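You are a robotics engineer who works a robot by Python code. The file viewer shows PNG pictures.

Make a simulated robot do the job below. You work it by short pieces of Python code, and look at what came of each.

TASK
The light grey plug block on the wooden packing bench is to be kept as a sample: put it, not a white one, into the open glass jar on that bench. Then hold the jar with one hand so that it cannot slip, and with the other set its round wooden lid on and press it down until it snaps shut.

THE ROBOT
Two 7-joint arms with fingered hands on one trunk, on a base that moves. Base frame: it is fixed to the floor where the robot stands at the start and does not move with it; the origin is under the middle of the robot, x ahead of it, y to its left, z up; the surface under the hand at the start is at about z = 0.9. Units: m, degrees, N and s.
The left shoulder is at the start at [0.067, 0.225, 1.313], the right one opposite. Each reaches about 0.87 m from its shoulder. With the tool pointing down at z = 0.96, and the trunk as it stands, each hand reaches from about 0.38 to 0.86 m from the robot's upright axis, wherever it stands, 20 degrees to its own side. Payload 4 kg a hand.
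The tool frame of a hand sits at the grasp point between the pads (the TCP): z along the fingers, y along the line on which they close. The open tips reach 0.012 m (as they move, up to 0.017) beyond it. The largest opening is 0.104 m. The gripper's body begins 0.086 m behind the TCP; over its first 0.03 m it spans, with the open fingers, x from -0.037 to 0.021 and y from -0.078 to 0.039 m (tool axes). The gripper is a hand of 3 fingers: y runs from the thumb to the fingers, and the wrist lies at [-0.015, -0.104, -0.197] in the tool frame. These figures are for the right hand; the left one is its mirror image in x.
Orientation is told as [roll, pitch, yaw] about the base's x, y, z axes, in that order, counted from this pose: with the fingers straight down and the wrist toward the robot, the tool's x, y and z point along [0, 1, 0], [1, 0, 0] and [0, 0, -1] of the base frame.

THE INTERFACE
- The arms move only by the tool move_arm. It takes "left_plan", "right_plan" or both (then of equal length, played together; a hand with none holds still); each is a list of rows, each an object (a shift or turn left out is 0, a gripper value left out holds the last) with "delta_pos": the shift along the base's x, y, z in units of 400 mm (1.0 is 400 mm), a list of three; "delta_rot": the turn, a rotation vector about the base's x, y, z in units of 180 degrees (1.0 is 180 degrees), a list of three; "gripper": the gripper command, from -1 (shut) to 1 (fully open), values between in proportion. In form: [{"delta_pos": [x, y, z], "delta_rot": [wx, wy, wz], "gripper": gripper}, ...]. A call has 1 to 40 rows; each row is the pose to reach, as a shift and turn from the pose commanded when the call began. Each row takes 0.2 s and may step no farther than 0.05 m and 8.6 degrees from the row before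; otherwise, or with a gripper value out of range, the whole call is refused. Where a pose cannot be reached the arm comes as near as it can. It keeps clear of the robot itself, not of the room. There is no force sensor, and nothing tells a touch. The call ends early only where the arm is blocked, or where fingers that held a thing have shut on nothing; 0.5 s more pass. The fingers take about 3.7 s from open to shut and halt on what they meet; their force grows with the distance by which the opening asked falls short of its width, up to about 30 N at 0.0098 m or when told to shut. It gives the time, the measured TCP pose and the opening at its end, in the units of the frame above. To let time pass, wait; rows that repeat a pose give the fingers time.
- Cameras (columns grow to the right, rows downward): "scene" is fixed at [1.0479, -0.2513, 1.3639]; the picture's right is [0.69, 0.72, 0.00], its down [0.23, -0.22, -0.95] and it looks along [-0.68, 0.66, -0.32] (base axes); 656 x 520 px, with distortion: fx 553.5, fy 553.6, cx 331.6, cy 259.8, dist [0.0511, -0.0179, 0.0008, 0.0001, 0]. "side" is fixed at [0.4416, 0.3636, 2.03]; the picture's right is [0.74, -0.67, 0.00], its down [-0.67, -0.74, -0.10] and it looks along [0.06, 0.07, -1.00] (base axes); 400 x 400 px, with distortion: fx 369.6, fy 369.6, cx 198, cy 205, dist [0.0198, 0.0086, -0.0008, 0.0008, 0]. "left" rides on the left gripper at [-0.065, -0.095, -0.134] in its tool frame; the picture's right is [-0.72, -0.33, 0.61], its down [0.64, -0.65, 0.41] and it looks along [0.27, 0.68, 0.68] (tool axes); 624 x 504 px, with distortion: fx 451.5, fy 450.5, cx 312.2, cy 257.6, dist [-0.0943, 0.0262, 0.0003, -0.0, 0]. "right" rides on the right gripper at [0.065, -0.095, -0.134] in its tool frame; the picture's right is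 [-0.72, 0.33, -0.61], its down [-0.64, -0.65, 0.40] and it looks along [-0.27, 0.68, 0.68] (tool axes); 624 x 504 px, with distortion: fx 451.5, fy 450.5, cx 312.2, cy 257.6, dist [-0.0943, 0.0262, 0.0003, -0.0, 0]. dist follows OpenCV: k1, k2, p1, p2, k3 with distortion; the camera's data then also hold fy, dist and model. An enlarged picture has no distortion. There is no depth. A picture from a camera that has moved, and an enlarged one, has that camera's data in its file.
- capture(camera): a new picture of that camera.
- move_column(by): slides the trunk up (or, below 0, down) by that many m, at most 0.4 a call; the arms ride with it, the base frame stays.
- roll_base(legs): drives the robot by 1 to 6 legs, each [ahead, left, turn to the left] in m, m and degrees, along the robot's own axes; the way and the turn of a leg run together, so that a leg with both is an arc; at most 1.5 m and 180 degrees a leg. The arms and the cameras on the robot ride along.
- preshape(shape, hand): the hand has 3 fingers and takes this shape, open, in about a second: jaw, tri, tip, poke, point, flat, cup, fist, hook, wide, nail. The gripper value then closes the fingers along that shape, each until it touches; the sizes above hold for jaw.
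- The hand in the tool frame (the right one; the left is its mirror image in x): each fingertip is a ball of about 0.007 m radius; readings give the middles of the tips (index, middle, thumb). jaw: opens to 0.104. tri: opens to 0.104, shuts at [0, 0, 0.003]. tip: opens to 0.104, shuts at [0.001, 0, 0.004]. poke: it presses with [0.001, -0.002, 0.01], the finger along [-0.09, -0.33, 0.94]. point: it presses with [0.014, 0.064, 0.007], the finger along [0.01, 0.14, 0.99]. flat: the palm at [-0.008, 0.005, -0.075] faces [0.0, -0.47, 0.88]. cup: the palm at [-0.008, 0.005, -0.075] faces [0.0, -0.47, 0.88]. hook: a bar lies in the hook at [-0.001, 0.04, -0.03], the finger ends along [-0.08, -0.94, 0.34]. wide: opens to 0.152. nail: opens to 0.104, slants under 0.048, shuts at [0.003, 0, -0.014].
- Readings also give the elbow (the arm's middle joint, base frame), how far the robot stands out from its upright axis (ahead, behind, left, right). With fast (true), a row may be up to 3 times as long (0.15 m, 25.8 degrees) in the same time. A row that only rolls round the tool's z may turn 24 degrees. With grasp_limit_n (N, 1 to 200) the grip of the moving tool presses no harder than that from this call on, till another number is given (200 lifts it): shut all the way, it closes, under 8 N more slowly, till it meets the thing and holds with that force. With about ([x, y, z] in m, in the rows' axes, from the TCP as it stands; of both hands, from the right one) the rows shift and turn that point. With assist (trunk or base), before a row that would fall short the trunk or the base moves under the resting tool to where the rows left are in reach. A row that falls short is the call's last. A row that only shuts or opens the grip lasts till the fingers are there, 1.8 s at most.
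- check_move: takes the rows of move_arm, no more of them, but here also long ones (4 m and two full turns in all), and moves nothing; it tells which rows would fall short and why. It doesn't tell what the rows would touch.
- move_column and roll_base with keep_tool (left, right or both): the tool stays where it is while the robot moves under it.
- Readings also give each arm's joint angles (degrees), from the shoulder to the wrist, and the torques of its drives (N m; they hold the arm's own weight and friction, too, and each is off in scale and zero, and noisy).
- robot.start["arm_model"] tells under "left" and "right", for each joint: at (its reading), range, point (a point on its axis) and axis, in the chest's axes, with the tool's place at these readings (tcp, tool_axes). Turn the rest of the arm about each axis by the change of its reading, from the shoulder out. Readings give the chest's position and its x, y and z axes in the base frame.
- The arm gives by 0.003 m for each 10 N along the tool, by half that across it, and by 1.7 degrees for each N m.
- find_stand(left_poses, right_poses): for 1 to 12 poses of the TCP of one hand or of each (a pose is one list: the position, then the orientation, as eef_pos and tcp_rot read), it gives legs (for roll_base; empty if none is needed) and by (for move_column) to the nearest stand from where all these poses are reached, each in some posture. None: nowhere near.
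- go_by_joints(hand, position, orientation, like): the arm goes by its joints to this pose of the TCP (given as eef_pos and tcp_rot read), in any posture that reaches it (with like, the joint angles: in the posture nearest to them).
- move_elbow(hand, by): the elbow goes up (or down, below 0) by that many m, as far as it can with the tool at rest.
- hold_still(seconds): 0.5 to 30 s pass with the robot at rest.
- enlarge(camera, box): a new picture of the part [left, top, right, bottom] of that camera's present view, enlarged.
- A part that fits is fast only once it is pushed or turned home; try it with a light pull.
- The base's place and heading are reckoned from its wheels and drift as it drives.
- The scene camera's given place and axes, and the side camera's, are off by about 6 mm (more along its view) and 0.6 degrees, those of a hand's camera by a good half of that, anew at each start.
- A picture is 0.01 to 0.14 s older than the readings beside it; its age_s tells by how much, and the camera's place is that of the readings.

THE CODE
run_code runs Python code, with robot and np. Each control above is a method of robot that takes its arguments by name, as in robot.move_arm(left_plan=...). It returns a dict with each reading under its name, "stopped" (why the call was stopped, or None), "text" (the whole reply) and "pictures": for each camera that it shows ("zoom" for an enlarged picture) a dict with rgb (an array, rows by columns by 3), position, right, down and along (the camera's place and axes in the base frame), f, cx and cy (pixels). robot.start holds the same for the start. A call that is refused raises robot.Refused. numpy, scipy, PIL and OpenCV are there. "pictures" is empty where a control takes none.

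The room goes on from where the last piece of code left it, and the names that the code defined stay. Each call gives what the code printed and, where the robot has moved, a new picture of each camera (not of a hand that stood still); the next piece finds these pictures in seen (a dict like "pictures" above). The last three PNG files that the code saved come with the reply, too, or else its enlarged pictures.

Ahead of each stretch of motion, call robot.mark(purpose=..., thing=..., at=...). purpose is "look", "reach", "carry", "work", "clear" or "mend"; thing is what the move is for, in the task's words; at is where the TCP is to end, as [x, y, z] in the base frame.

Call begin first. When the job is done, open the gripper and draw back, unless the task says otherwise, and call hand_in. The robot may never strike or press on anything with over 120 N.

Request:
begin()

```text
The code runs in /workdir/runs/start0.
t: 0.0
left_eef_pos: [0.4303, 0.4517, 1.3386]
left_tcp_rot: [0.0, 0.2, 0.0]
left_finger_gap: 0.1037
left_shape: jaw
left_fingertips: [[-0.0068, 0.0575, 0.0027], [0.0107, 0.0595, 0.0048], [0.0005, -0.0594, 0.0018]]
left_joint angles: [-7.4, 92.1, 46.4, 109.9, 93.5, -91.1, 19.7]
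left_joint torques: [5.94, 12.74, 6.12, -0.92, -0.18, 0.66, 0.16]
left_elbow: [0.0778, 0.5461, 1.3422]
right_eef_pos: [0.5044, 0.0739, 1.2852]
right_tcp_rot: [0.0, 0.2, -0.1]
right_finger_gap: 0.1035
right_shape: jaw
right_fingertips: [[0.0055, 0.0581, 0.0026], [-0.0108, 0.0587, 0.0045], [-0.0005, -0.0592, 0.0021]]
right_joint angles: [105.8, 36.2, -68.1, 105.1, -105.2, 94.9, -89.9]
right_joint torques: [14.36, 5.22, 7.28, -1.8, -0.66, -0.14, 0.23]
right_elbow: [0.3845, -0.2645, 1.4516]
trunk travel left (down, up): [-0.727, 0.213]
robot x, y, heading: [0.0003, -0.0004, -0.2]
stands out: [0.581, 0.308, 0.611, 0.313]
chest position: [0.0023, 0.0027, 1.3117]
chest axes: [[1.0, 0.0, -0.0021], [0.0, 1.0, -0.0021], [0.0021, 0.0021, 1.0]]
at 0 s; pictures: scene, right, left, side
```

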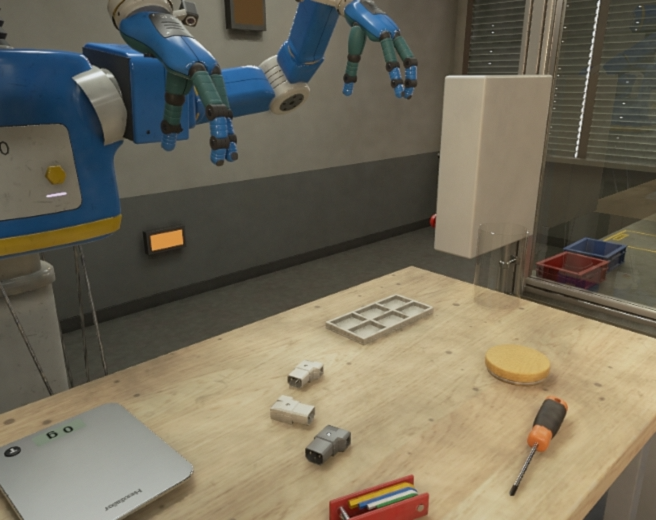

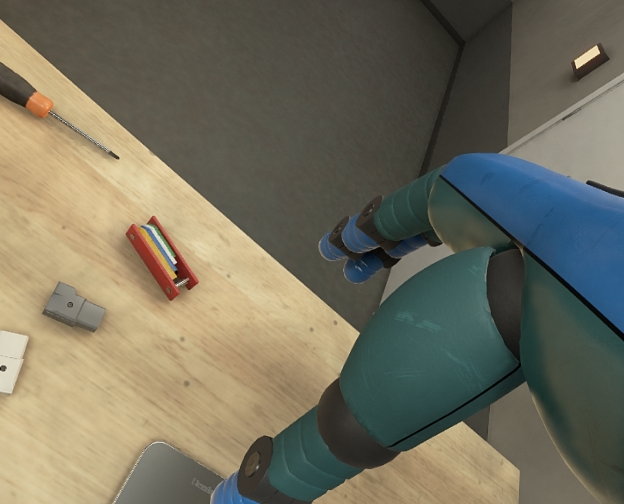

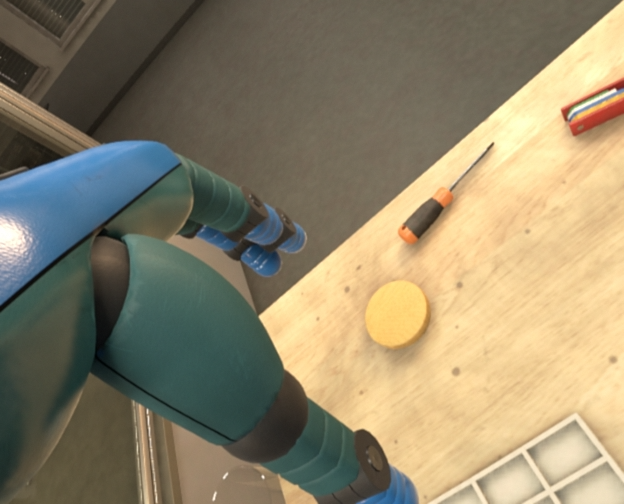

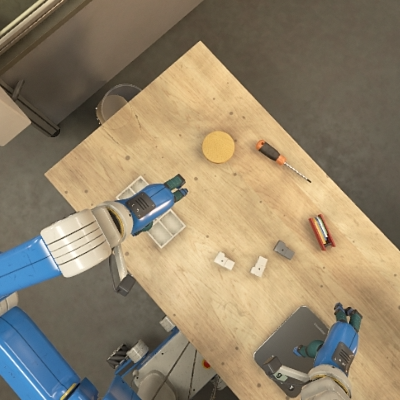

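```python
from PIL import Image
import cv2
print(robot.start.keys())
for k,v in robot.start['pictures'].items():
    print(k,{a:b for a,b in v.items() if a!='rgb'})
print(robot.start['arm_model'])
z1=robot.enlarge(camera='scene',box=[440,200,570,330])['pictures']['zoom']
z2=robot.enlarge(camera='side',box=[80,70,170,160])['pictures']['zoom']
z3=robot.enlarge(camera='scene',box=[250,340,380,480])['pictures']['zoom']
print({a:b for a,b in z1.items() if a!='rgb'},z1['rgb'].shape)
```

```text
dict_keys(['stopped', 'text', 't', 'left_eef_pos', 'left_tcp_rot', 'left_finger_gap', 'left_shape', 'left_fingertips', 'left_joint angles', 'left_joint torques', 'left_elbow', 'right_eef_pos', 'right_tcp_rot', 'right_finger_gap', 'right_shape', 'right_fingertips', 'right_joint angles', 'right_joint torques', 'right_elbow', 'trunk travel left (down, up)', 'robot x, y, heading', 'stands out', 'chest position', 'chest axes', 'pictures', 'arm_model'])
scene {'position': array([ 1.0479, -0.2513,  1.3639]), 'right': array([0.6935, 0.7204, 0.    ]), 'down': array([ 0.2273, -0.2189, -0.9489]), 'along': array([-0.6836,  0.6581, -0.3156]), 'f': 553.5, 'cx': 331.6, 'cy': 259.8, 'fy': 553.6, 'dist': array([ 0.0511, -0.0179,  0.0008,  0.0001,  0.    ]), 'model': 'radial', 'age_s': 0.025}
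right {'position': array([0.4113, 0.1381, 1.4192]), 'right': array([ 0.325 , -0.7178,  0.6157]), 'down': array([-0.6528, -0.6414, -0.4031]), 'along': array([ 0.6843, -0.2709, -0.677 ]), 'f': 451.5, 'cx': 312.2, 'cy': 257.6, 'fy': 450.5, 'dist': array([-0.0943,  0.0262,  0.0003, -0.    ,  0.    ]), 'model': 'radial', 'age_s': 0.022}
left {'position': array([0.3364, 0.3885, 1.4721]), 'right': array([-0.3259, -0.7189, -0.6141]), 'down': array([-0.6521,  0.6412, -0.4044]), 'along': array([ 0.6845,  0.2686, -0.6778]), 'f': 451.5, 'cx': 312.2, 'cy': 257.6, 'fy': 450.5, 'dist': array([-0.0943,  0.0262,  0.0003, -0.    ,  0.    ]), 'model': 'radial', 'age_s': 0.031}
side {'position': array([0.4416, 0.3636, 2.03  ]), 'right': array([ 0.7392, -0.6734,  0.    ]), 'down': array([-0.6704, -0.7359, -0.095 ]), 'along': array([ 0.064 ,  0.0702, -0.9955]), 'f': 369.6, 'cx': 198.0, 'cy': 205.0, 'fy': 369.6, 'dist': array([ 0.0198,  0.0086, -0.0008,  0.0008,  0.    ]), 'model': 'radial', 'age_s': 0.027}
{'left': {'at': [-7.41, 92.1, 46.4, 109.89, 93.47, -91.11, 19.7], 'range': [[-66.0, 170.0], [-23.0, 147.0], [-147.0, 147.0], [2.0, 144.0], [-164.0, 164.0], [-115.0, 115.0], [-172.0, 172.0]], 'point': [[0.0673, 0.1523, 0.0013], [0.0646, 0.2222, 0.0016], [0.0614, 0.3181, 0.0055], [0.077, 0.5418, 0.0337], [0.1595, 0.5352, 0.101], [0.3201, 0.4613, 0.2279], [0.3533, 0.4614, 0.1841]], 'axis': [[0.0006, -0.9547, -0.2975], [0.9919, 0.0384, -0.1211], [0.0337, -0.9986, -0.0407], [0.6339, 0.0528, -0.7716], [-0.738, 0.3395, -0.5831], [-0.2691, -0.9406, -0.207], [-0.6043, -0.0025, 0.7968]], 'slides': [False, False, False, False, False, False, False], 'tcp': [0.4252, 0.4468, 0.0309], 'tool_axes': [[0.0006, 1.0, 0.0035], [1.0, -0.0006, 0.0031], [0.0031, 0.0035, -1.0]]}, 'right': {'at': [105.84, 36.22, -68.11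, 105.06, -105.17, 94.86, -89.86], 'range': [[-66.0, 170.0], [-23.0, 147.0], [-147.0, 147.0], [2.0, 144.0], [-164.0, 164.0], [-115.0, 115.0], [-172.0, 172.0]], 'point': [[0.0673, -0.1577, 0.0007], [0.0871, -0.22, 0.0257], [0.1744, -0.2427, 0.0588], [0.3836, -0.2665, 0.1408], [0.4059, -0.1637, 0.1592], [0.3942, 0.053, 0.1744], [0.4275, 0.0532, 0.1305]], 'axis': [[-0.0006, -0.956, 0.2935], [0.2748, -0.2824, -0.9191], [0.9088, -0.236, 0.3442], [-0.3721, -0.0846, 0.9243], [-0.0536, 0.9961, 0.0696], [-0.7969, -0.0007, -0.6041], [0.6041, 0.003, -0.7969]], 'slides': [False, False, False, False, False, False, False], 'tcp': [0.4992, 0.0688, -0.0225], 'tool_axes': [[-0.0004, 1.0, 0.0035], [1.0, 0.0004, 0.0028], [0.0028, 0.0035, -1.0]]}}
{'position': array([ 1.0479, -0.2513,  1.3639]), 'right': array([0.6935, 0.7204, 0.    ]), 'down': array([ 0.2273, -0.2189, -0.9489]), 'along': array([-0.6836,  0.6581, -0.3156]), 'f': 2224.4, 'cx': -364.0, 'cy': 239.6, 'age_s': 0.025} (521, 656, 3)
at 0 s; pictures: 002_zoom.png, 003_zoom.png, 004_zoom.png
```

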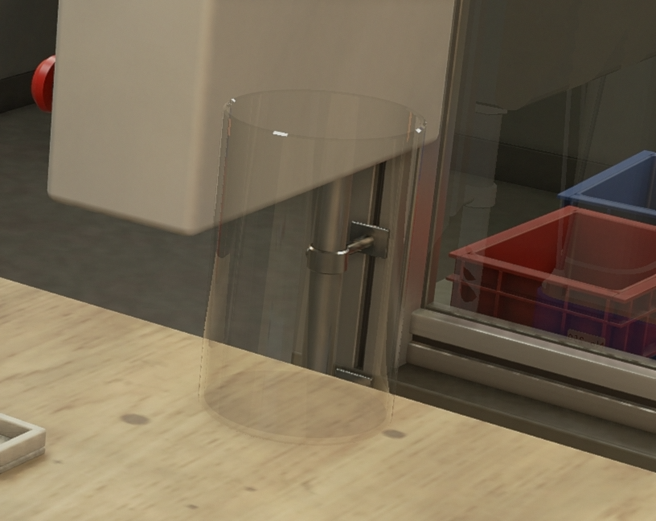

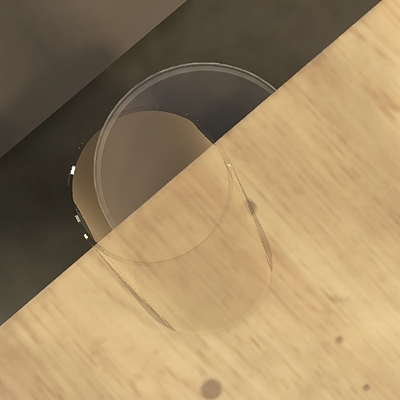

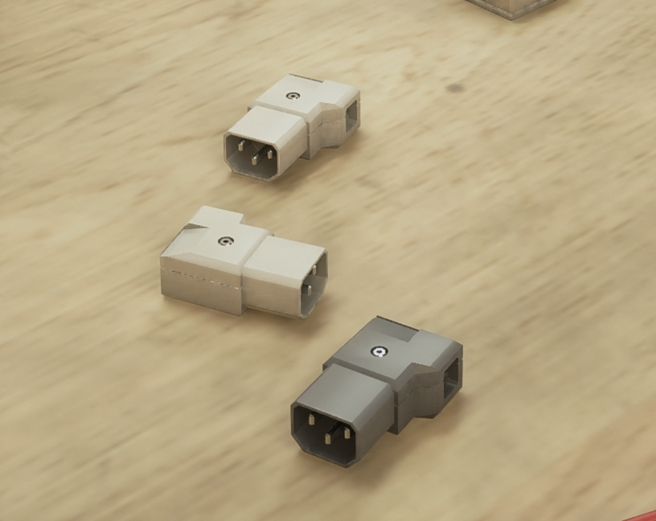

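```python
def ray(p,u,v):
    fx=p['f']; fy=p.get('fy',fx)
    if 'dist' in p and p['dist'] is not None:
        K=np.array([[fx,0,p['cx']],[0,fy,p['cy']],[0,0,1.]])
        x,y=cv2.undistortPoints(np.array([[[u,v]]],float),K,np.array(p['dist'],float))[0,0]
    else:
        x=(u-p['cx'])/fx; y=(v-p['cy'])/fy
    d=np.array(p['along'])+x*np.array(p['right'])+y*np.array(p['down'])
    return np.array(p['position'],float),d/np.linalg.norm(d)
def onz(p,u,v,z):
    o,d=ray(p,u,v); return o+d*(z-o[2])/d[2]
def proj(p,P):
    P=np.atleast_2d(np.array(P,float))-np.array(p['position'])
    x=P@np.array(p['right']);y=P@np.array(p['down']);z=P@np.array(p['along'])
    x=x/z;y=y/z
    if 'dist' in p and p['dist'] is not None:
        k1,k2,p1,p2,k3=p['dist'];r2=x*x+y*y;s=1+k1*r2+k2*r2**2+k3*r2**3
        x,y=x*s+2*p1*x*y+p2*(r2+2*x*x),y*s+p1*(r2+2*y*y)+2*p2*x*y
    return np.stack([p['f']*x+p['cx'],p.get('fy',p['f'])*y+p['cy']],1)
def tri(obs):
    A=np.zeros((3,3));b=np.zeros(3);rs=[]
    for p,u,v in obs:
        o,d=ray(p,u,v);M=np.eye(3)-np.outer(d,d);A+=M;b+=M@o;rs.append((o,M))
    X=np.linalg.solve(A,b)
    return X,[np.linalg.norm(M@(X-o)) for o,M in rs]
np.set_printoptions(precision=4,suppress=True)
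S0=robot.start['pictures']
z4=robot.enlarge(camera='scene',box=[470,325,570,405])['pictures']['zoom']
z5=robot.enlarge(camera='side',box=[185,115,252,182])['pictures']['zoom']
z6=robot.enlarge(camera='left',box=[345,270,450,360])['pictures']['zoom']
```

```text
at 0 s; pictures: 005_zoom.png, 006_zoom.png, 007_zoom.png
```

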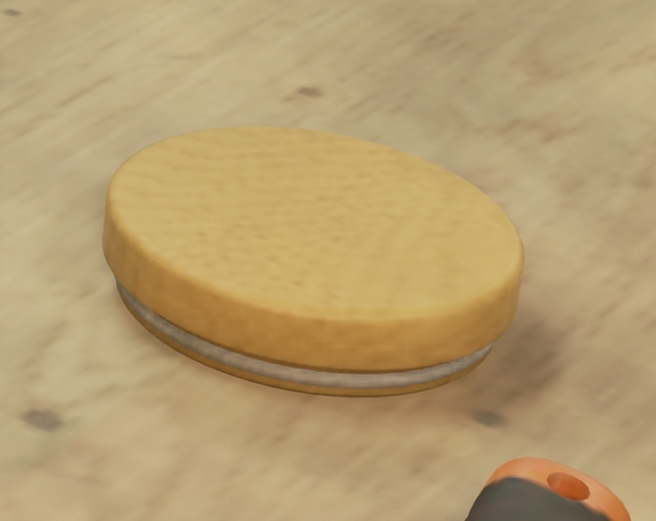

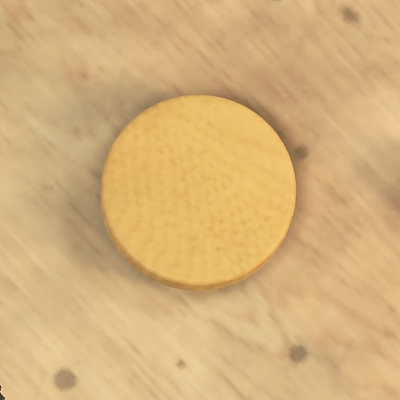

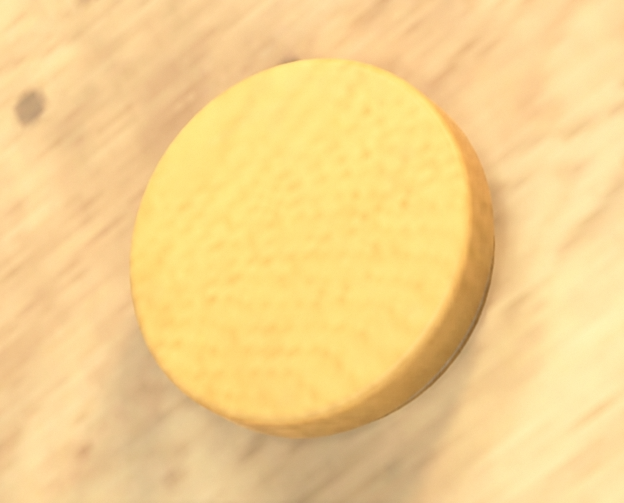

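```python
z7=robot.enlarge(camera='side',box=[240,220,310,290])['pictures']['zoom']
z8=robot.enlarge(camera='right',box=[20,265,125,350])['pictures']['zoom']
z9=robot.enlarge(camera='left',box=[180,400,320,504])['pictures']['zoom']
```

```text
at 0 s; pictures: 008_zoom.png, 009_zoom.png, 010_zoom.png
```

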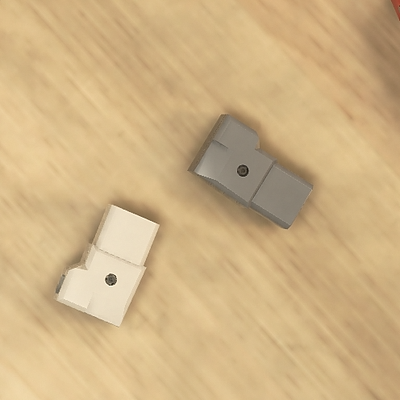

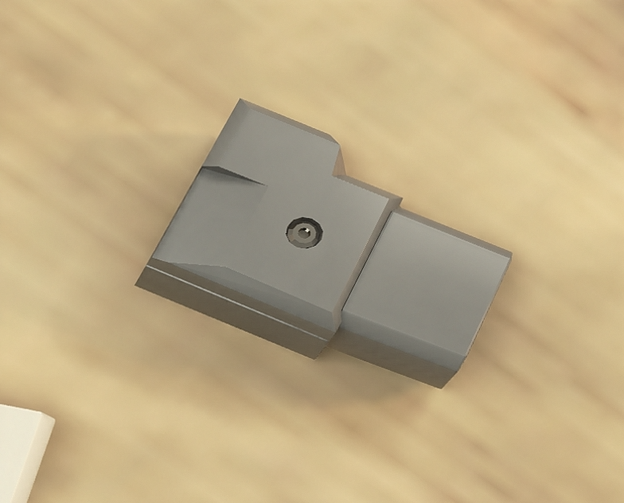

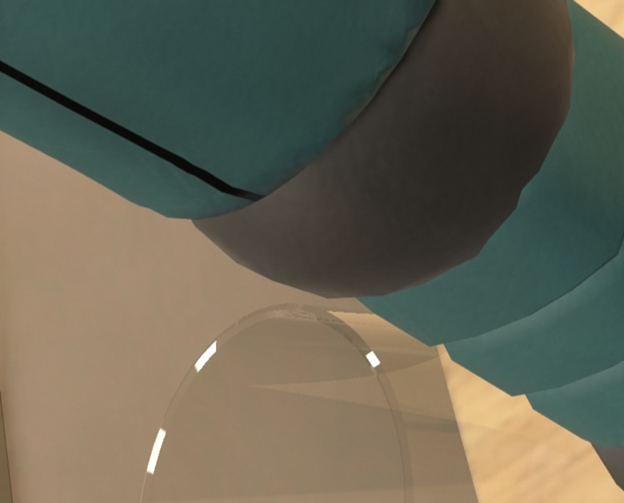

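```python
print('screw',tri([(z3,379.5,351.5),(z7,242.5,171),(z8,304,233)]))
print(tri([(z3,379.5,351.5),(z7,242.5,171)]),tri([(z3,379.5,351.5),(z8,304,233)]),tri([(z7,242.5,171),(z8,304,233)]))
print('white',tri([(z3,226,241),(z7,111,280)]))
print('lid',tri([(z4,315,221),(z5,198.5,189),(z6,300,241)]))
for n,p,pts in [('scene',z4,[(308,92),(42,419),(487,418),(12,12)]),('side',z5,[(65,379),(297,354),(301,152),(350,14),(180,364)]),('left',z6,[(30,106),(290,60)]),('sc',z1,[(135,419),(394,434)]),('sd',z2,[(211,389),(250,206),(338,340),(366,387)])]:
    for q in pts: print(n,q,onz(p,*q,0.9))
print('jar top',tri([(z1,325,115),(z2,195,163)]))
print('jar bottom',onz(z1,297,405,0.9))
for q in [(201,41),(44,174),(240,400),(400,250)]: print('table',onz(S0['side'],*q,0.9))
for q in [(412,266),(656,335),(0,414),(562,520)]: print('table',onz(S0['scene'],*q,0.9))
```

```text
screw (array([0.6095, 0.1683, 0.9264]), [np.float64(0.0019503521261873826), np.float64(0.0062483473156505435), np.float64(0.005731728524782661)])
(array([0.6061, 0.172 , 0.9228]), [np.float64(0.0022945714256938357), np.float64(0.002294571425693961)]) (array([0.6119, 0.1637, 0.9301]), [np.float64(0.00019721699782048697), np.float64(0.0001972169978206637)]) (array([0.6121, 0.1686, 0.9196]), [np.float64(0.005801333277053026), np.float64(0.00580133327705299)])
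white (array([0.5172, 0.1771, 0.9229]), [np.float64(0.002363049708318141), np.float64(0.0023630497083180716)])
lid (array([0.6792, 0.527 , 0.9301]), [np.float64(0.004792556521060779), np.float64(0.004386427002620874), np.float64(0.005362880575578544)])
scene (308, 92) [0.614 0.641 0.9  ]
scene (42, 419) [0.6571 0.4354 0.9   ]
scene (487, 418) [0.7306 0.5125 0.9   ]
scene (12, 12) [0.5262 0.6262 0.9   ]
side (65, 379) [0.5647 0.5083 0.9   ]
side (297, 354) [0.6624 0.437  0.9   ]
side (301, 152) [0.7367 0.514  0.9   ]
side (350, 14) [0.8062 0.551  0.9   ]
side (180, 364) [0.614 0.474 0.9  ]
left (30, 106) [0.8021 0.5844 0.9   ]
left (290, 60) [0.7538 0.5091 0.9   ]
sc (135, 419) [0.4449 0.6976 0.9   ]
sc (394, 434) [0.5504 0.7782 0.9   ]
sd (211, 389) [0.4519 0.6997 0.9   ]
sd (250, 206) [0.559  0.7799 0.9   ]
sd (338, 340) [0.5407 0.666  0.9   ]
sd (366, 387) [0.5328 0.6278 0.9   ]
jar top (array([0.5231, 0.7487, 1.0759]), [np.float64(0.012997970182943937), np.float64(0.01299797018294386)])
jar bottom [0.4945 0.7769 0.9   ]
table [0.875  0.8254 0.9   ]
table [0.2275 0.8343 0.9   ]
table [ 0.2206 -0.0601  0.9   ]
table [ 0.8721 -0.0673  0.9   ]
table [0.2224 0.8298 0.9   ]
table [0.7822 0.8444 0.9   ]
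table [ 0.217  -0.1104  0.9   ]
table [0.8663 0.273  0.9   ]
at 0 s; pictures: none, as the robot has not moved
```

```python
z10=robot.enlarge(camera='side',box=[0,40,160,200])['pictures']['zoom']
z11=robot.enlarge(camera='side',box=[70,240,230,400])['pictures']['zoom']
z12=robot.enlarge(camera='scene',box=[350,60,656,320])['pictures']['zoom']
```

```text
at 0 s; pictures: 011_zoom.png, 012_zoom.png, 013_zoom.png
```

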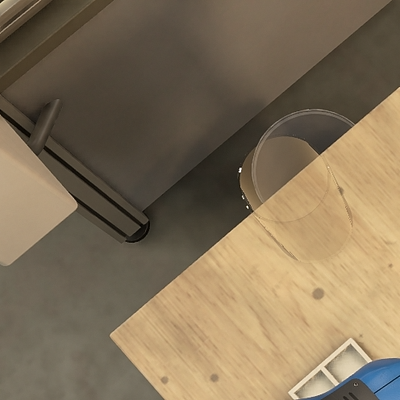

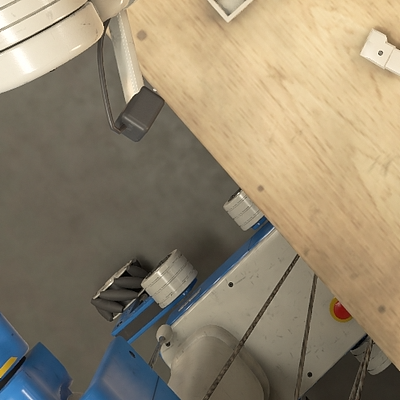

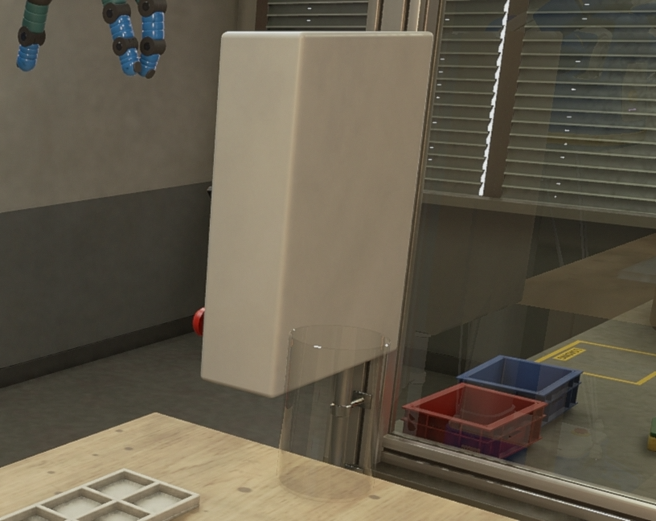

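```python
print('box top near',tri([(z12,301,32),(z10,79,206)]))
print('box top left',tri([(z12,222,33),(z10,8,266)]))
def onx(p,u,v,x):
    o,d=ray(p,u,v); return o+d*(x-o[0])/d[0]
def ony(p,u,v,y):
    o,d=ray(p,u,v); return o+d*(y-o[1])/d[1]
B=tri([(z12,301,32),(z10,79,206)])[0]
print(ony(z12,273,397,B[1]),ony(z12,202,377,B[1]),onx(z12,432,34,B[0]),onx(z12,395,344,B[0]))
print('foot',onz(z10,137,230,0.0),onz(z10,137,230,0.1),onz(z10,145,212,0.1),onz(z10,390,0,0.1),onz(z10,0,105,0.1))
for q,z in [((95,297),0.08),((135,260),0.08),((113,330),0.3),((272,222),0.3),((170,278),0.3),((243,208),0.3),((165,325),0.4),((280,228),0.4),((342,312),0.4),((305,390),0.4),((372,355),0.3)]:
    print(q,onz(z11,*q,z))
print('leg?',onz(z2,152,185,0.0),onz(z2,72,185,0.0),onz(z2,152,110,0),onz(z2,152,185,1.06),onz(z2,195,163,0.3),onz(z2,195,63,0.3))
```

```text
box top near (array([0.3893, 0.7568, 1.3547]), [np.float64(0.036374878856828614), np.float64(0.03637487885682867)])
box top left (array([0.312 , 0.7505, 1.3567]), [np.float64(0.02589600840776551), np.float64(0.025896008407765746)])
[0.4338 0.7568 0.9874] [0.3403 0.7568 0.9891] [0.3893 1.1212 1.3584] [0.3893 1.1197 0.9678]
foot [0.2557 1.3489 0.    ] [0.2648 1.3004 0.1   ] [0.3028 1.3189 0.1   ] [1.0045 1.3211 0.1   ] [0.2248 1.7101 0.1   ]
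(95, 297) [-0.2998  0.2292  0.08  ]
(135, 260) [-0.1915  0.2293  0.08  ]
(113, 330) [-0.2299  0.1792  0.3   ]
(272, 222) [0.1085 0.127  0.3   ]
(170, 278) [-0.094  0.178  0.3  ]
(243, 208) [0.0861 0.181  0.3   ]
(165, 325) [-0.1205  0.1366  0.4   ]
(280, 228) [0.1312 0.124  0.4   ]
(342, 312) [ 0.1159 -0.05    0.4   ]
(305, 390) [-0.0159 -0.1016  0.4   ]
(372, 355) [ 0.0855 -0.1666  0.3   ]
leg? [0.5786 1.2158 0.    ] [0.5034 1.2842 0.    ] [0.6433 1.2901 0.    ] [0.507  0.7708 1.06  ] [0.6089 1.077  0.3   ] [0.683  1.1615 0.3   ]
at 0 s; pictures: none, as the robot has not moved
```

```python
B=tri([(z12,273,397),(z10,79,206)]);print(B);B=B[0]
print(tri([(z12,202,377),(z10,8,266)]))
print(ony(z12,301,32,B[1]),onx(z12,432,34,B[0]),onx(z12,395,344,B[0]))
print('jar top',tri([(z1,325,115),(z2,152,185)]))
zA=robot.enlarge(camera='scene',box=[150,95,260,182])['pictures']['zoom']
zB=robot.enlarge(camera='scene',box=[325,30,435,117])['pictures']['zoom']
zC=robot.enlarge(camera='side',box=[285,290,375,380])['pictures']['zoom']
zD=robot.enlarge(camera='side',box=[120,160,200,240])['pictures']['zoom']
from scipy.spatial.transform import Rotation as Rot
R0=np.array([[0,1,0],[1,0,0],[0,0,-1.]]).T
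def Rtool(rpy): return Rot.from_euler('xyz',rpy,degrees=True).as_matrix()@R0
def rpy_of(R): return Rot.from_matrix(R@R0.T).as_euler('xyz',degrees=True)
def tips(r,h): return np.array(r[h+'_eef_pos'])+np.array(r[h+'_fingertips'])@Rtool(r[h+'_tcp_rot']).T
def draw(p,pts,rad=None,col=(255,0,0),img=None,sc=1):
    im=p['rgb'].copy() if img is None else img
    if img is None and sc!=1: im=cv2.resize(im,None,fx=sc,fy=sc,interpolation=cv2.INTER_CUBIC)
    for P in np.atleast_2d(pts):
        u,v=proj(p,P)[0]; r=1
        if rad: r=rad*p['f']*sc/((P-p['position'])@p['along'])
        cv2.circle(im,(int(round(((u+.5)*sc-.5)*16)),int(round(((v+.5)*sc-.5)*16))),int(r*16) if rad else 6,col,1,cv2.LINE_AA,4)
    return im
st=robot.start
a=draw(zA,tips(st,'right'),0.007);b=draw(zB,tips(st,'left'),0.007)
Image.fromarray(np.hstack([a,b])).save('a.png')
c=draw(zC,tips(st,'right'),0.007,sc=2);d=draw(zD,tips(st,'left'),0.007,sc=2)
Image.fromarray(np.hstack([c,d])).save('b.png')
e=draw(S0['right'],tips(st,'right'),0.007);f=draw(S0['left'],tips(st,'left'),0.007)
Image.fromarray(np.hstack([e,f])).save('c.png')
```

```text
(array([0.3025, 0.9787, 0.906 ]), [np.float64(0.003400235856807438), np.float64(0.0034002358568075053)])
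(array([0.1894, 0.978 , 0.9083]), [np.float64(0.003534018760034896), np.float64(0.003534018760034858)])
[0.2955 0.9787 1.3608] [0.3025 1.3021 1.3577] [0.3025 1.3004 0.9156]
jar top (array([0.5036, 0.7658, 1.0667]), [np.float64(0.003549397310644728), np.float64(0.003549397310644697)])
at 0 s; pictures: a.png, b.png, c.png
```

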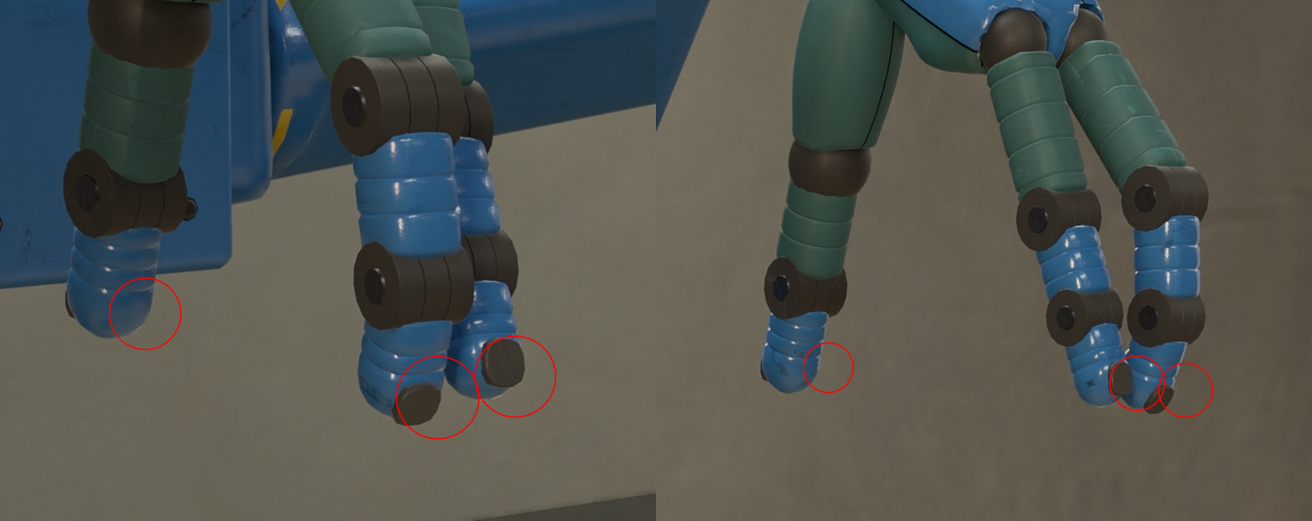

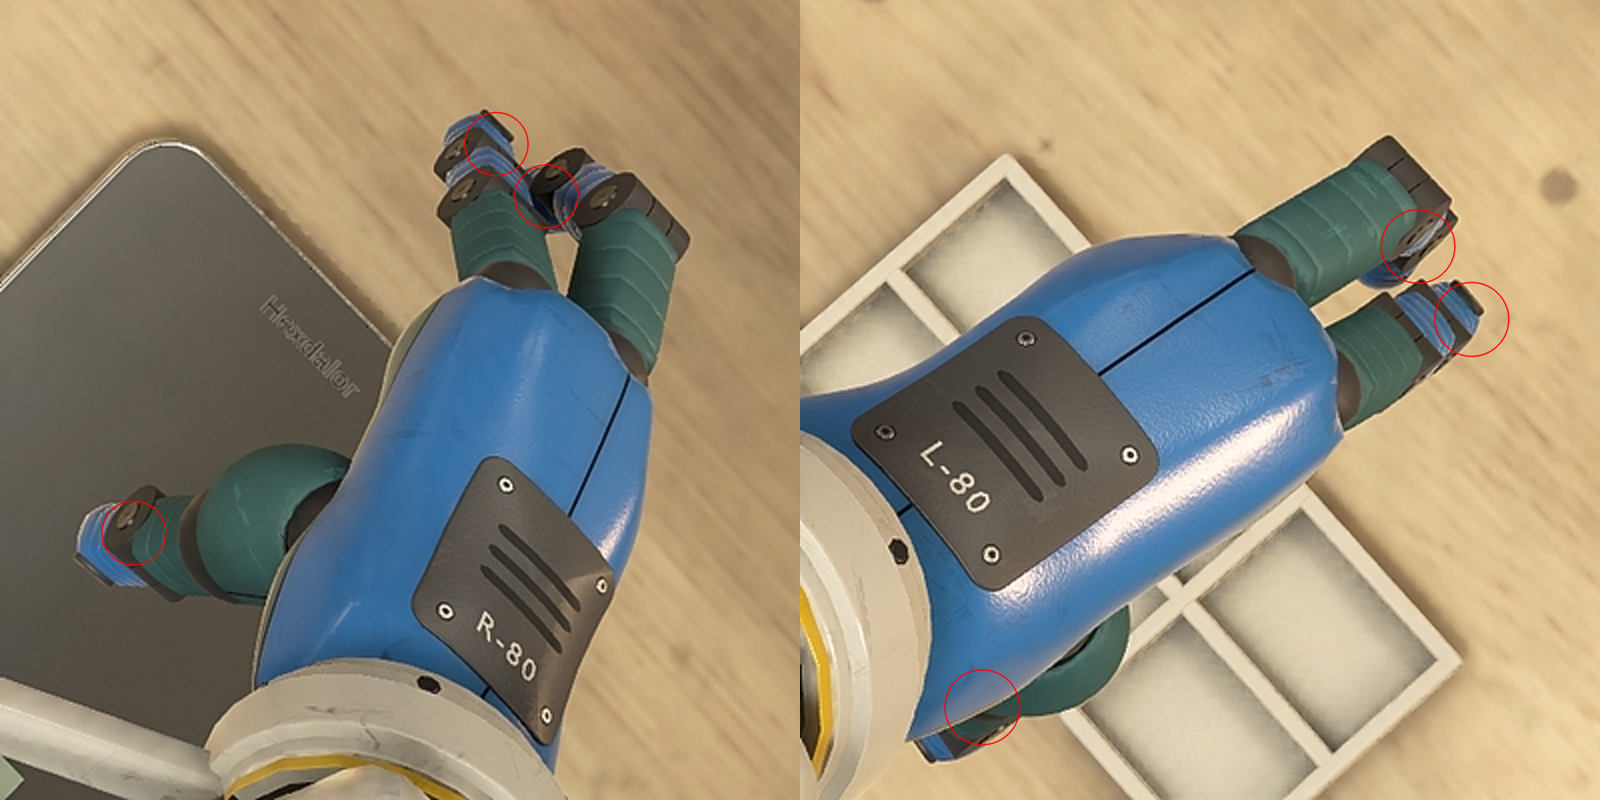

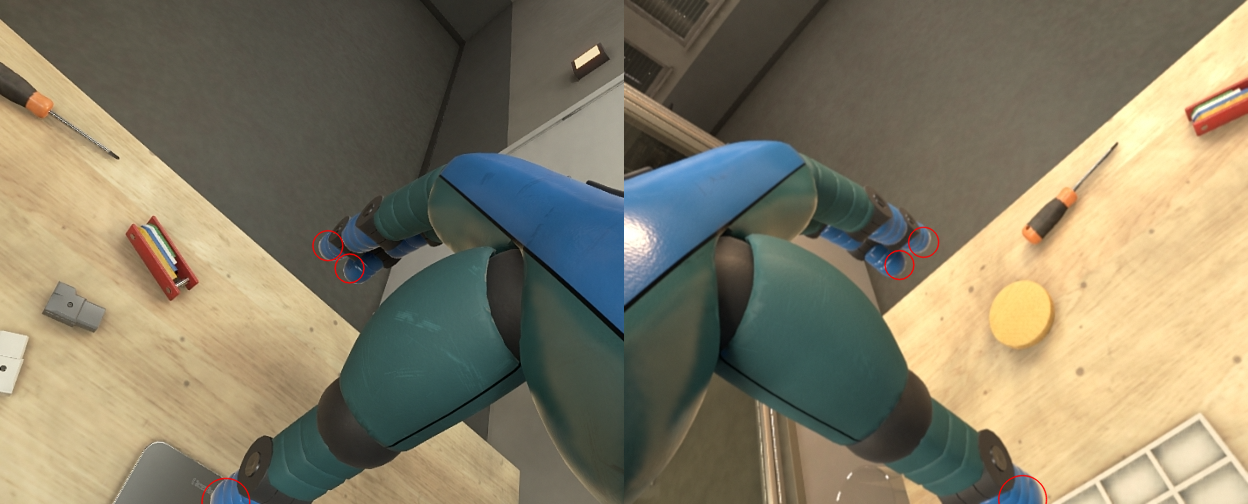

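```python
def zoom_at(cam,P,half,pic=None):
    pic=pic or robot.capture(camera=cam)['pictures'][cam]
    H,W=pic['rgb'].shape[:2]
    u,v=proj(pic,P)[0]; hv=half*H/W
    l=int(np.clip(u-half,0,W-2*half));t=int(np.clip(v-hv,0,H-2*hv))
    return robot.enlarge(camera=cam,box=[l,t,int(l+2*half),int(t+2*hv)])['pictures']['zoom']
def ortho(p,x0,x1,y0,y1,z,res):
    xs=np.arange(x1,x0,-res);ys=np.arange(y1,y0,-res)
    X,Y=np.meshgrid(xs,ys,indexing='ij')
    P=np.stack([X.ravel(),Y.ravel(),np.full(X.size,z)],1)
    uv=proj(p,P).astype(np.float32).reshape(len(xs),len(ys),2)
    return cv2.remap(p['rgb'],uv[...,0],uv[...,1],cv2.INTER_CUBIC)
ims=[ortho(S0[c],0.2,0.9,-0.2,0.86,0.9,0.0013) for c in ['scene','side','left','right']]
Image.fromarray(np.vstack([np.hstack(ims[:2]),np.hstack(ims[2:])])).save('a.png')
zE=zoom_at('right',tips(st,'right')[:2].mean(0),52,S0['right'])
zF=zoom_at('left',tips(st,'left')[:2].mean(0),52,S0['left'])
zG=zoom_at('right',tips(st,'right')[2],52,S0['right'])
zH=zoom_at('left',tips(st,'left')[2],52,S0['left'])
Image.fromarray(np.vstack([np.hstack([draw(zE,tips(st,'right'),.007),draw(zF,tips(st,'left'),.007)]),np.hstack([draw(zG,tips(st,'right'),.007),draw(zH,tips(st,'left'),.007)])])).save('b.png')
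print(zE['rgb'].shape,zG['rgb'].shape,ims[0].shape)
```

```text
(503, 624, 3) (503, 624, 3) (539, 816, 3)
at 0 s; pictures: a.png, b.png
```

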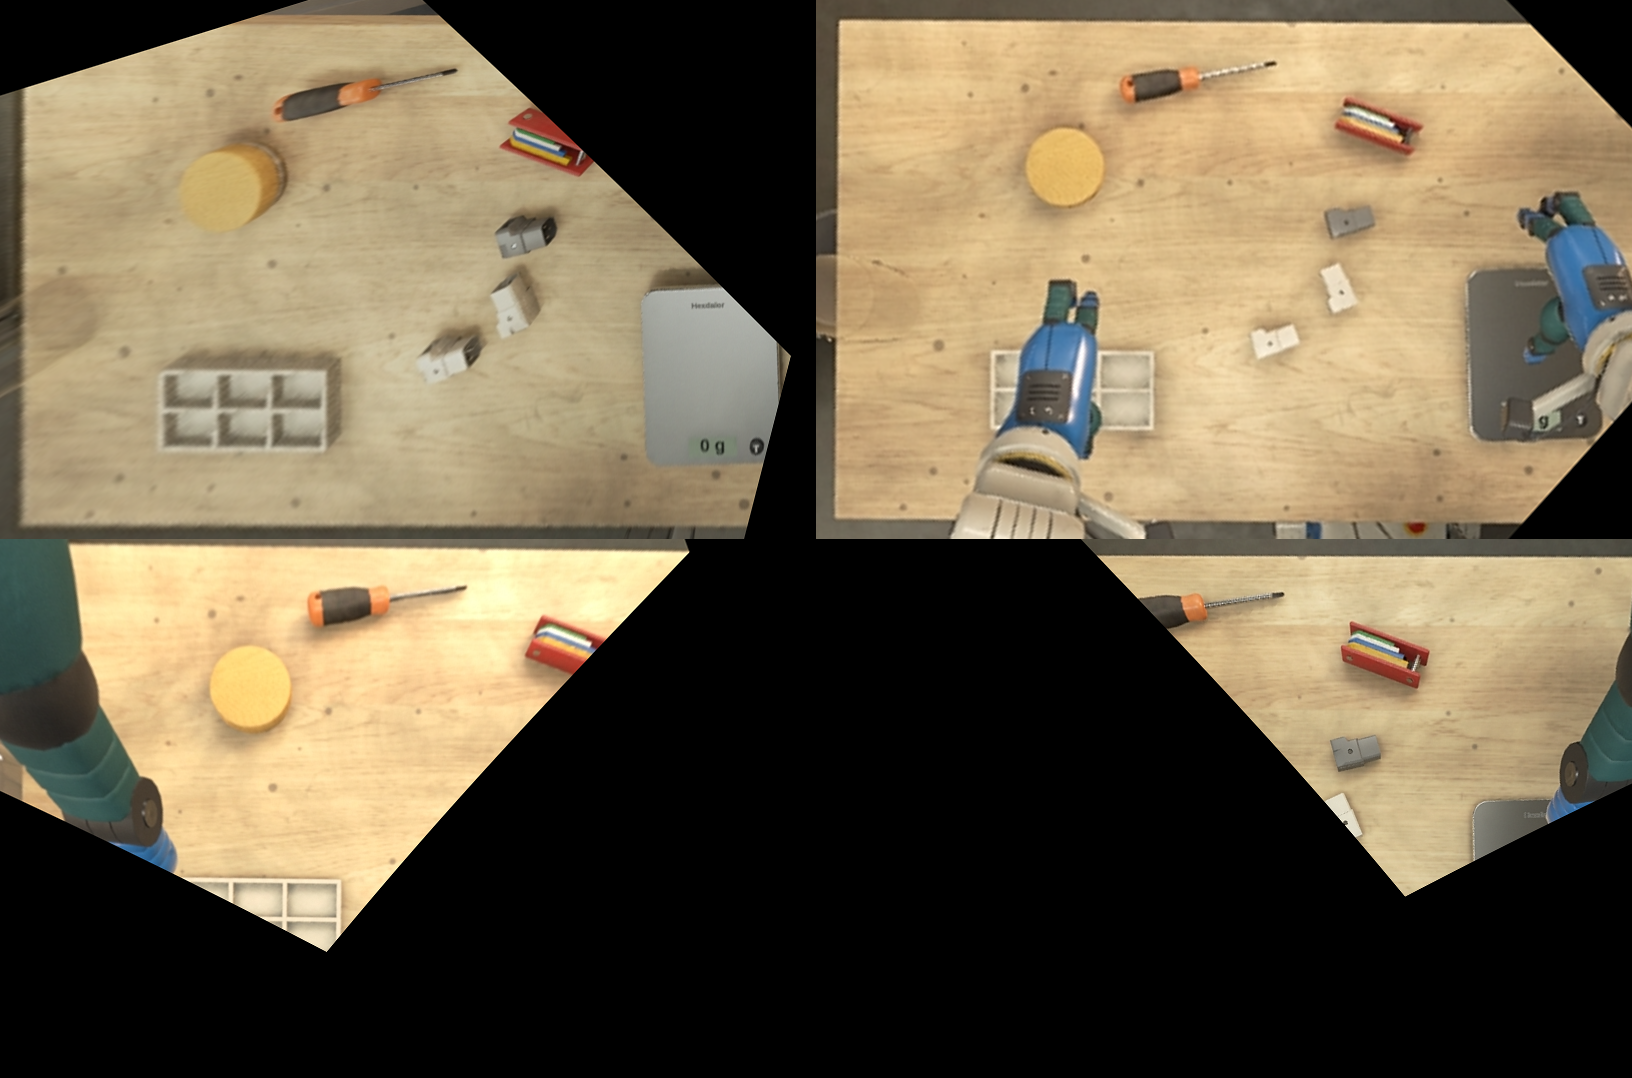

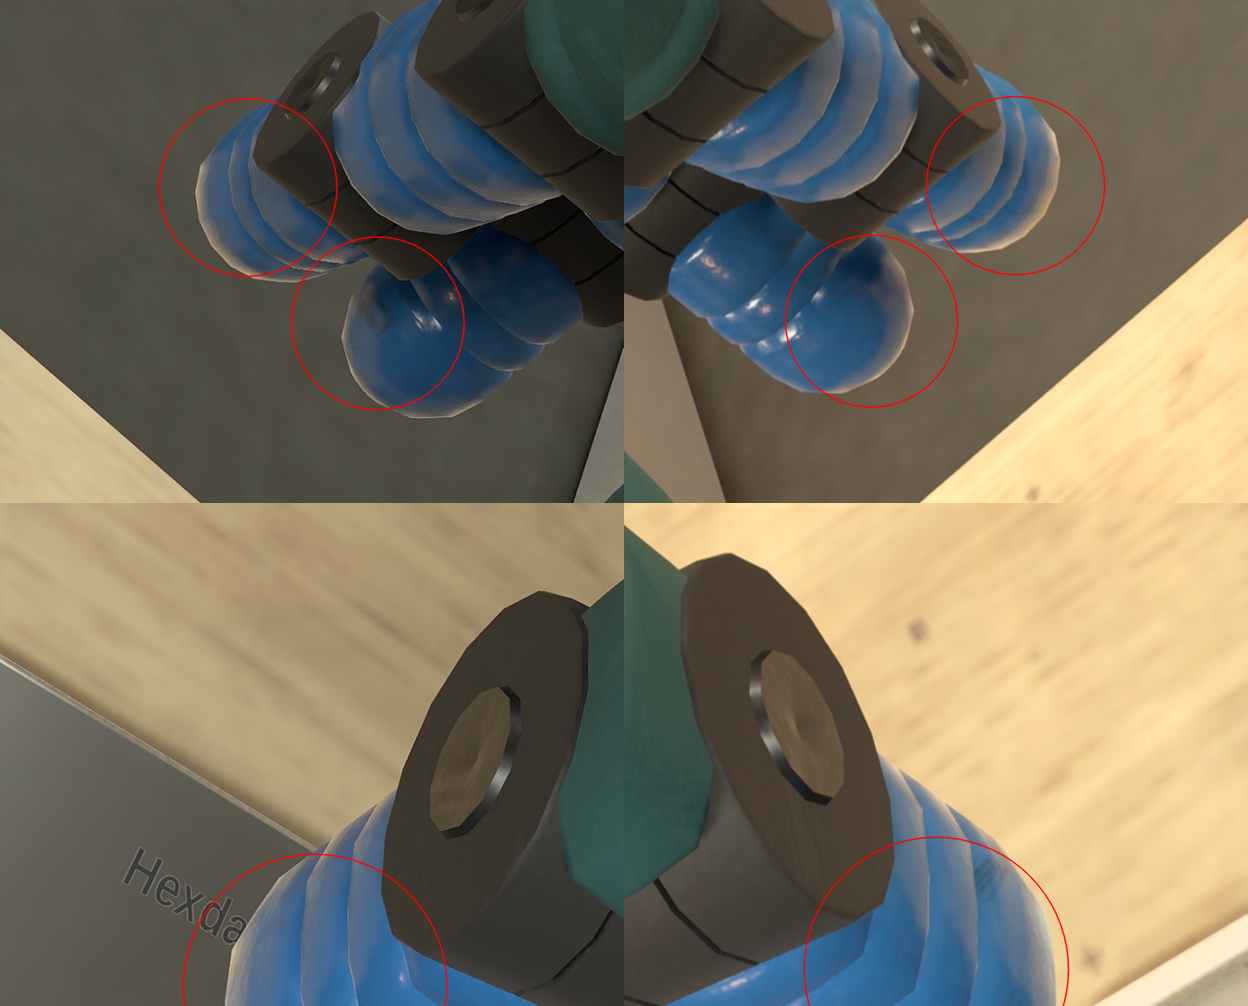

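```python
def o2w(u,v): return np.array([0.9-v*0.0013,0.86-u*0.0013,0.9])
KN=[dict(side=(210,90),scene=(210,92),left=(211,74)),dict(side=(237,74),scene=(238,76),left=(240,60)),dict(side=(152,44),left=(154,30)),
dict(side=(325,183),scene=(326,187),left=(328,172)),dict(side=(269,258),scene=(272,264),left=(272,248)),dict(side=(385,183),scene=(388,187),left=(390,172)),
dict(side=(477,178),scene=(480,182),left=(484,169),right=(484,174)),dict(side=(650,210),right=(659,207)),dict(side=(745,71),right=(756,72)),
dict(side=(621,452),scene=(624,458)),dict(side=(624,498),scene=(627,503)),dict(side=(712,470),scene=(715,475)),dict(side=(293,496),scene=(295,502)),
dict(side=(120,470),scene=(119,478)),dict(side=(92,507),scene=(90,514)),dict(side=(123,345),scene=(123,351)),dict(side=(390,331),scene=(392,337),left=(392,322)),dict(side=(196,197),left=(198,185))]
def knot(cam,P,base,z=None,win=0.014):
    zz=z or zoom_at(cam,P,base['rgb'].shape[1]//12+1,base)
    res=0.0002
    im=ortho(zz,P[0]-win,P[0]+win,P[1]-win,P[1]+win,P[2],res)
    g=im[...,0].astype(float)
    gs=cv2.GaussianBlur(g,(0,0),6);n=g.shape[0]
    yy,xx=np.mgrid[:g.shape[0],:g.shape[1]]
    m=np.hypot(yy-n/2,xx-n/2)<n*0.22
    i=np.argmin(np.where(m,gs,999));cy,cx=np.unravel_index(i,g.shape)
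    g2=cv2.GaussianBlur(g,(0,0),2.5)
    bg=np.median(g);th=(bg+gs[cy,cx])/2
    nl,lab=cv2.connectedComponents((g2<th).astype(np.uint8));mm=lab==lab[cy,cx]
    cy,cx=yy[mm].mean(),xx[mm].mean()
    Q=np.array([P[0]+win-cy*res,P[1]+win-cx*res,P[2]])
    im=im.copy();cv2.circle(im,(int(cx),int(cy)),2,(255,0,0),-1)
    return zz,proj(zz,Q)[0],cv2.resize(im,(100,100))
OBS=[];sheet=np.zeros((400,100*len(KN),3),np.uint8)
for i,k in enumerate(KN):
    for j,c in enumerate(['side','scene','left','right']):
        if c in k:
            zz,uv,im=knot(c,o2w(*k[c]),S0[c]);OBS.append((i,c,{a:b for a,b in zz.items() if a!='rgb'},uv));sheet[j*100:j*100+100,i*100:i*100+100]=im
Image.fromarray(sheet).save('a.png')
```

```text
at 0 s; pictures: a.png
```

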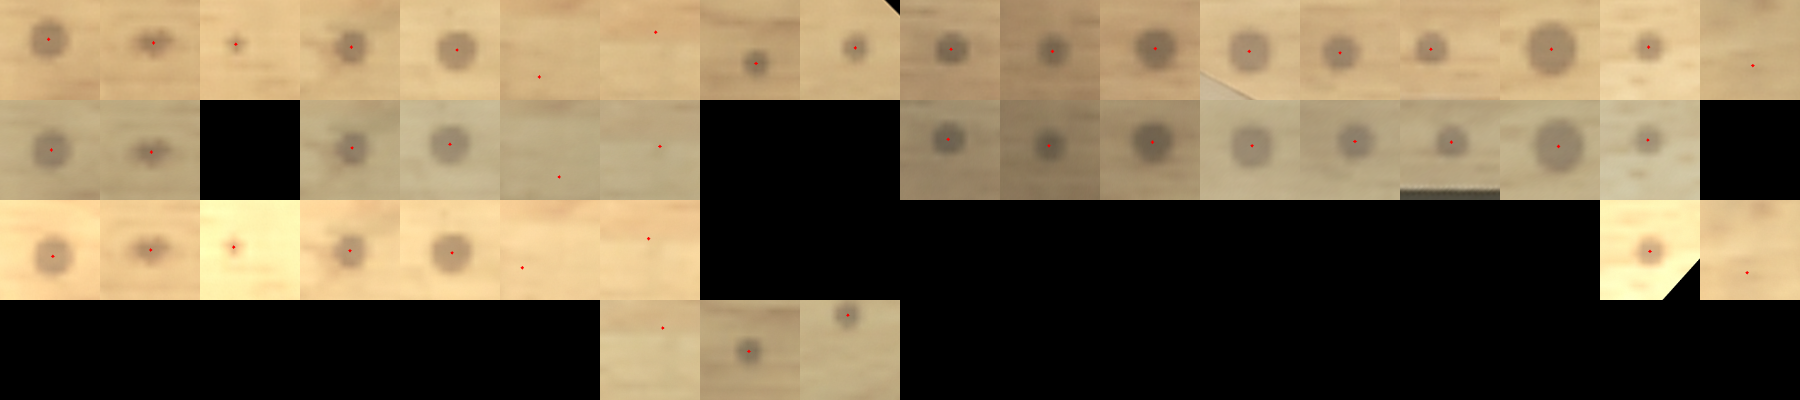

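```python
from scipy.optimize import least_squares
OB=[o for o in OBS if o[0] not in (5,6,17)]
kid=sorted(set(o[0] for o in OB))
tr,tl=tips(st,'right'),tips(st,'left')
FT=[('scene',zA,(480,360),tr[0],.001),('scene',zA,(401,380),tr[1],.001),('scene',zA,(111,301),tr[2],.001),
('scene',zB,(443,380),tl[0],.001),('scene',zB,(492,385),tl[1],.001),('scene',zB,(134,367),tl[2],.001),
('side',zC,(54,270),tr[2],.0018),('side',zC,(238.5,73),tr[0],.0015),('side',zD,(322.5,157.5),tl[0],.0015),('side',zD,(296,125),tl[1],.0018),
('right',zE,(430,331),tr[1],.0008),('right',zE,(287,193),tr[0],.0008),('left',zF,(202,306),tl[1],.0008),('left',zF,(346,162),tl[0],.0008)]
FREE=[[('scene',z3,(379.5,351.5)),('side',z7,(242.5,171)),('right',z8,(304,233))],[('scene',z3,(226,241)),('side',z7,(111,280))]]
CAMS=['scene','side','left','right']
def corr(p,c):
    # c: 3 shift (camera axes), 3 rotvec (camera axes)
    A=np.stack([p['right'],p['down'],p['along']],1);q=dict(p)
    q['position']=np.array(p['position'])+A@c[:3]
    A2=A@Rot.from_rotvec(c[3:]).as_matrix();q['right'],q['down'],q['along']=A2.T
    return q
def rerr(p,uv,P):
    return (proj(p,P)[0]-np.array(uv))*((P-p['position'])@p['along'])/p['f']
def res(x,show=False):
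    C={c:x[6*i:6*i+6] for i,c in enumerate(CAMS)};zt=x[24];K=x[25:25+2*len(kid)].reshape(-1,2);F=x[25+2*len(kid):].reshape(-1,3)
    r=[]
    for c in CAMS:
        s=1 if c in('scene','side') else .55
        r+=list(C[c][:3]/(np.array([.004,.004,.006])*s))+list(C[c][3:]/(np.radians(.45)*s))
    for i,c,p,uv in OB:
        e=rerr(corr(p,C[c]),uv,np.r_[K[kid.index(i)],zt]);r+=list(e/.0003)
        if show and np.abs(e).max()>.0003: print('k',i,c,e)
    for c,p,uv,P,s in FT:
        e=rerr(corr(p,C[c]),uv,P);r+=list(e/s)
        if show: print('f',c,e)
    for f,P in zip(FREE,F):
        for c,p,uv in f:
            e=rerr(corr(p,C[c]),uv,P);r+=list(e/.0005)
            if show: print('free',c,e,P)
    return np.array(r)
x0=np.r_[np.zeros(24),0.9,np.array([o2w(*KN[i]['side'])[:2] for i in kid]).ravel(),0.61,0.168,0.925,0.517,0.177,0.923]
sol=least_squares(res,x0,x_scale=0.001);x=sol.x;res(x,True)
CC={c:x[6*i:6*i+6] for i,c in enumerate(CAMS)};ZT=x[24]
KW={i:np.r_[x[25+2*j:27+2*j],ZT] for j,i in enumerate(kid)}
cov=np.linalg.inv(sol.jac.T@sol.jac)
for c in CAMS: print(c,CC[c][:3],np.degrees(CC[c][3:]))
print('table',ZT,np.sqrt(np.diag(cov))[24:29],sol.cost)
```

```text
f scene [0.0001 0.0008]
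f scene [0.0005 0.0009]
f scene [0.0005 0.0006]
f scene [-0.0001 -0.0007]
f scene [-0.0004 -0.0001]
f scene [ 0.0008 -0.0013]
f side [ 0.0015 -0.0004]
f side [-0.0002 -0.0001]
f side [-0.0007  0.0015]
f side [-0.0009 -0.    ]
f right [-0.0006  0.0002]
f right [0.0005 0.0004]
f left [ 0.0002 -0.0003]
f left [0.0002 0.0002]
free scene [-0.0003  0.0001] [0.6143 0.1704 0.9223]
free side [ 0.0001 -0.0001] [0.6143 0.1704 0.9223]
free right [-0.0001 -0.0002] [0.6143 0.1704 0.9223]
free scene [-0.0002 -0.    ] [0.5254 0.1762 0.9224]
free side [-0.     -0.0002] [0.5254 0.1762 0.9224]
scene [ 0.0023  0.0031 -0.0055] [0.0064 0.4153 0.1165]
side [0.0016 0.0021 0.0024] [0.2445 0.3136 0.1882]
left [0.0028 0.0004 0.0031] [-0.3048  0.105  -0.0052]
right [-0.0026  0.0001 -0.0005] [ 0.2583 -0.2669  0.2219]
table 0.9007705146596832 [0.0011 0.001  0.0014 0.001  0.0013] 12.139450081991896
at 0 s; pictures: none, as the robot has not moved
```

```python
def C(p,c): return corr(p,CC[c])
def circ(c,r,n=72): 
    t=np.linspace(0,2*np.pi,n,endpoint=False);return np.array(c)+r*np.stack([np.cos(t),np.sin(t),0*t],1)
def fitc(P):
    P=np.array(P)[:,:2];A=np.c_[2*P,np.ones(len(P))];s=np.linalg.lstsq(A,(P**2).sum(1),rcond=None)[0];r=np.sqrt(s[2]+s[0]**2+s[1]**2)
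    return s[:2],r,np.abs(np.linalg.norm(P-s[:2],axis=1)-r).max()
print('jar top',tri([(C(z1,'scene'),325,115),(C(z2,'side'),152,185)]))
print('lid',tri([(C(z4,'scene'),315,219),(C(z5,'side'),198.5,189),(C(z6,'left'),300,241)]))
B=tri([(C(z12,'scene'),273,397),(C(z10,'side'),79,206)]);print(B)
print(tri([(C(z12,'scene'),202,377),(C(z10,'side'),8,266)]))
for q in [(240,99),(336,141),(334,176),(392,199),(333,311),(150,261),(511,258),(466,355),(345,305),(396,211)]: print(q,onz(C(z8,'right'),*q,0.921))
for q in [(135,286),(316,358),(441,388)]: print(q,onz(C(z8,'right'),*q,0.903))
zj1=robot.enlarge(camera='scene',box=[450,190,560,277])['pictures']['zoom']
zj2=robot.enlarge(camera='side',box=[86,84,153,151])['pictures']['zoom']
zj3=robot.enlarge(camera='scene',box=[445,245,555,332])['pictures']['zoom']
def up(im,s): return cv2.resize(im,None,fx=s,fy=s,interpolation=cv2.INTER_CUBIC)
def enh(im):
    f=im.astype(float);return np.clip((f-cv2.GaussianBlur(f,(0,0),8))*4+f,0,255).astype(np.uint8)
Image.fromarray(up(enh(zj1['rgb']),2)).save('a.png');Image.fromarray(up(enh(zj2['rgb']),3)).save('b.png');Image.fromarray(up(enh(zj3['rgb']),2)).save('c.png')
```

```text
jar top (array([0.5146, 0.765 , 1.0648]), [np.float64(0.00020964564451977615), np.float64(0.00020964564451985153)])
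lid (array([0.6858, 0.5281, 0.9234]), [np.float64(0.0013048212283919582), np.float64(0.0006060578926730618), np.float64(0.0017394038792952027)])
(array([0.3157, 0.9778, 0.9048]), [np.float64(0.0006821103501797429), np.float64(0.000682110350179818)])
(array([0.203 , 0.977 , 0.9074]), [np.float64(0.0007271257828467075), np.float64(0.0007271257828467069)])
(240, 99) [0.6287 0.1957 0.921 ]
(336, 141) [0.633  0.1779 0.921 ]
(334, 176) [0.6271 0.1736 0.921 ]
(392, 199) [0.6301 0.1629 0.921 ]
(333, 311) [0.6058 0.1567 0.921 ]
(150, 261) [0.5943 0.1861 0.921 ]
(511, 258) [0.6345 0.1387 0.921 ]
(466, 355) [0.6135 0.133  0.921 ]
(345, 305) [0.608  0.1558 0.921 ]
(396, 211) [0.6286 0.1608 0.921 ]
(135, 286) [0.5956 0.1865 0.903 ]
(316, 358) [0.6036 0.1536 0.903 ]
(441, 388) [0.6126 0.1322 0.903 ]
at 0 s; pictures: a.png, b.png, c.png
```

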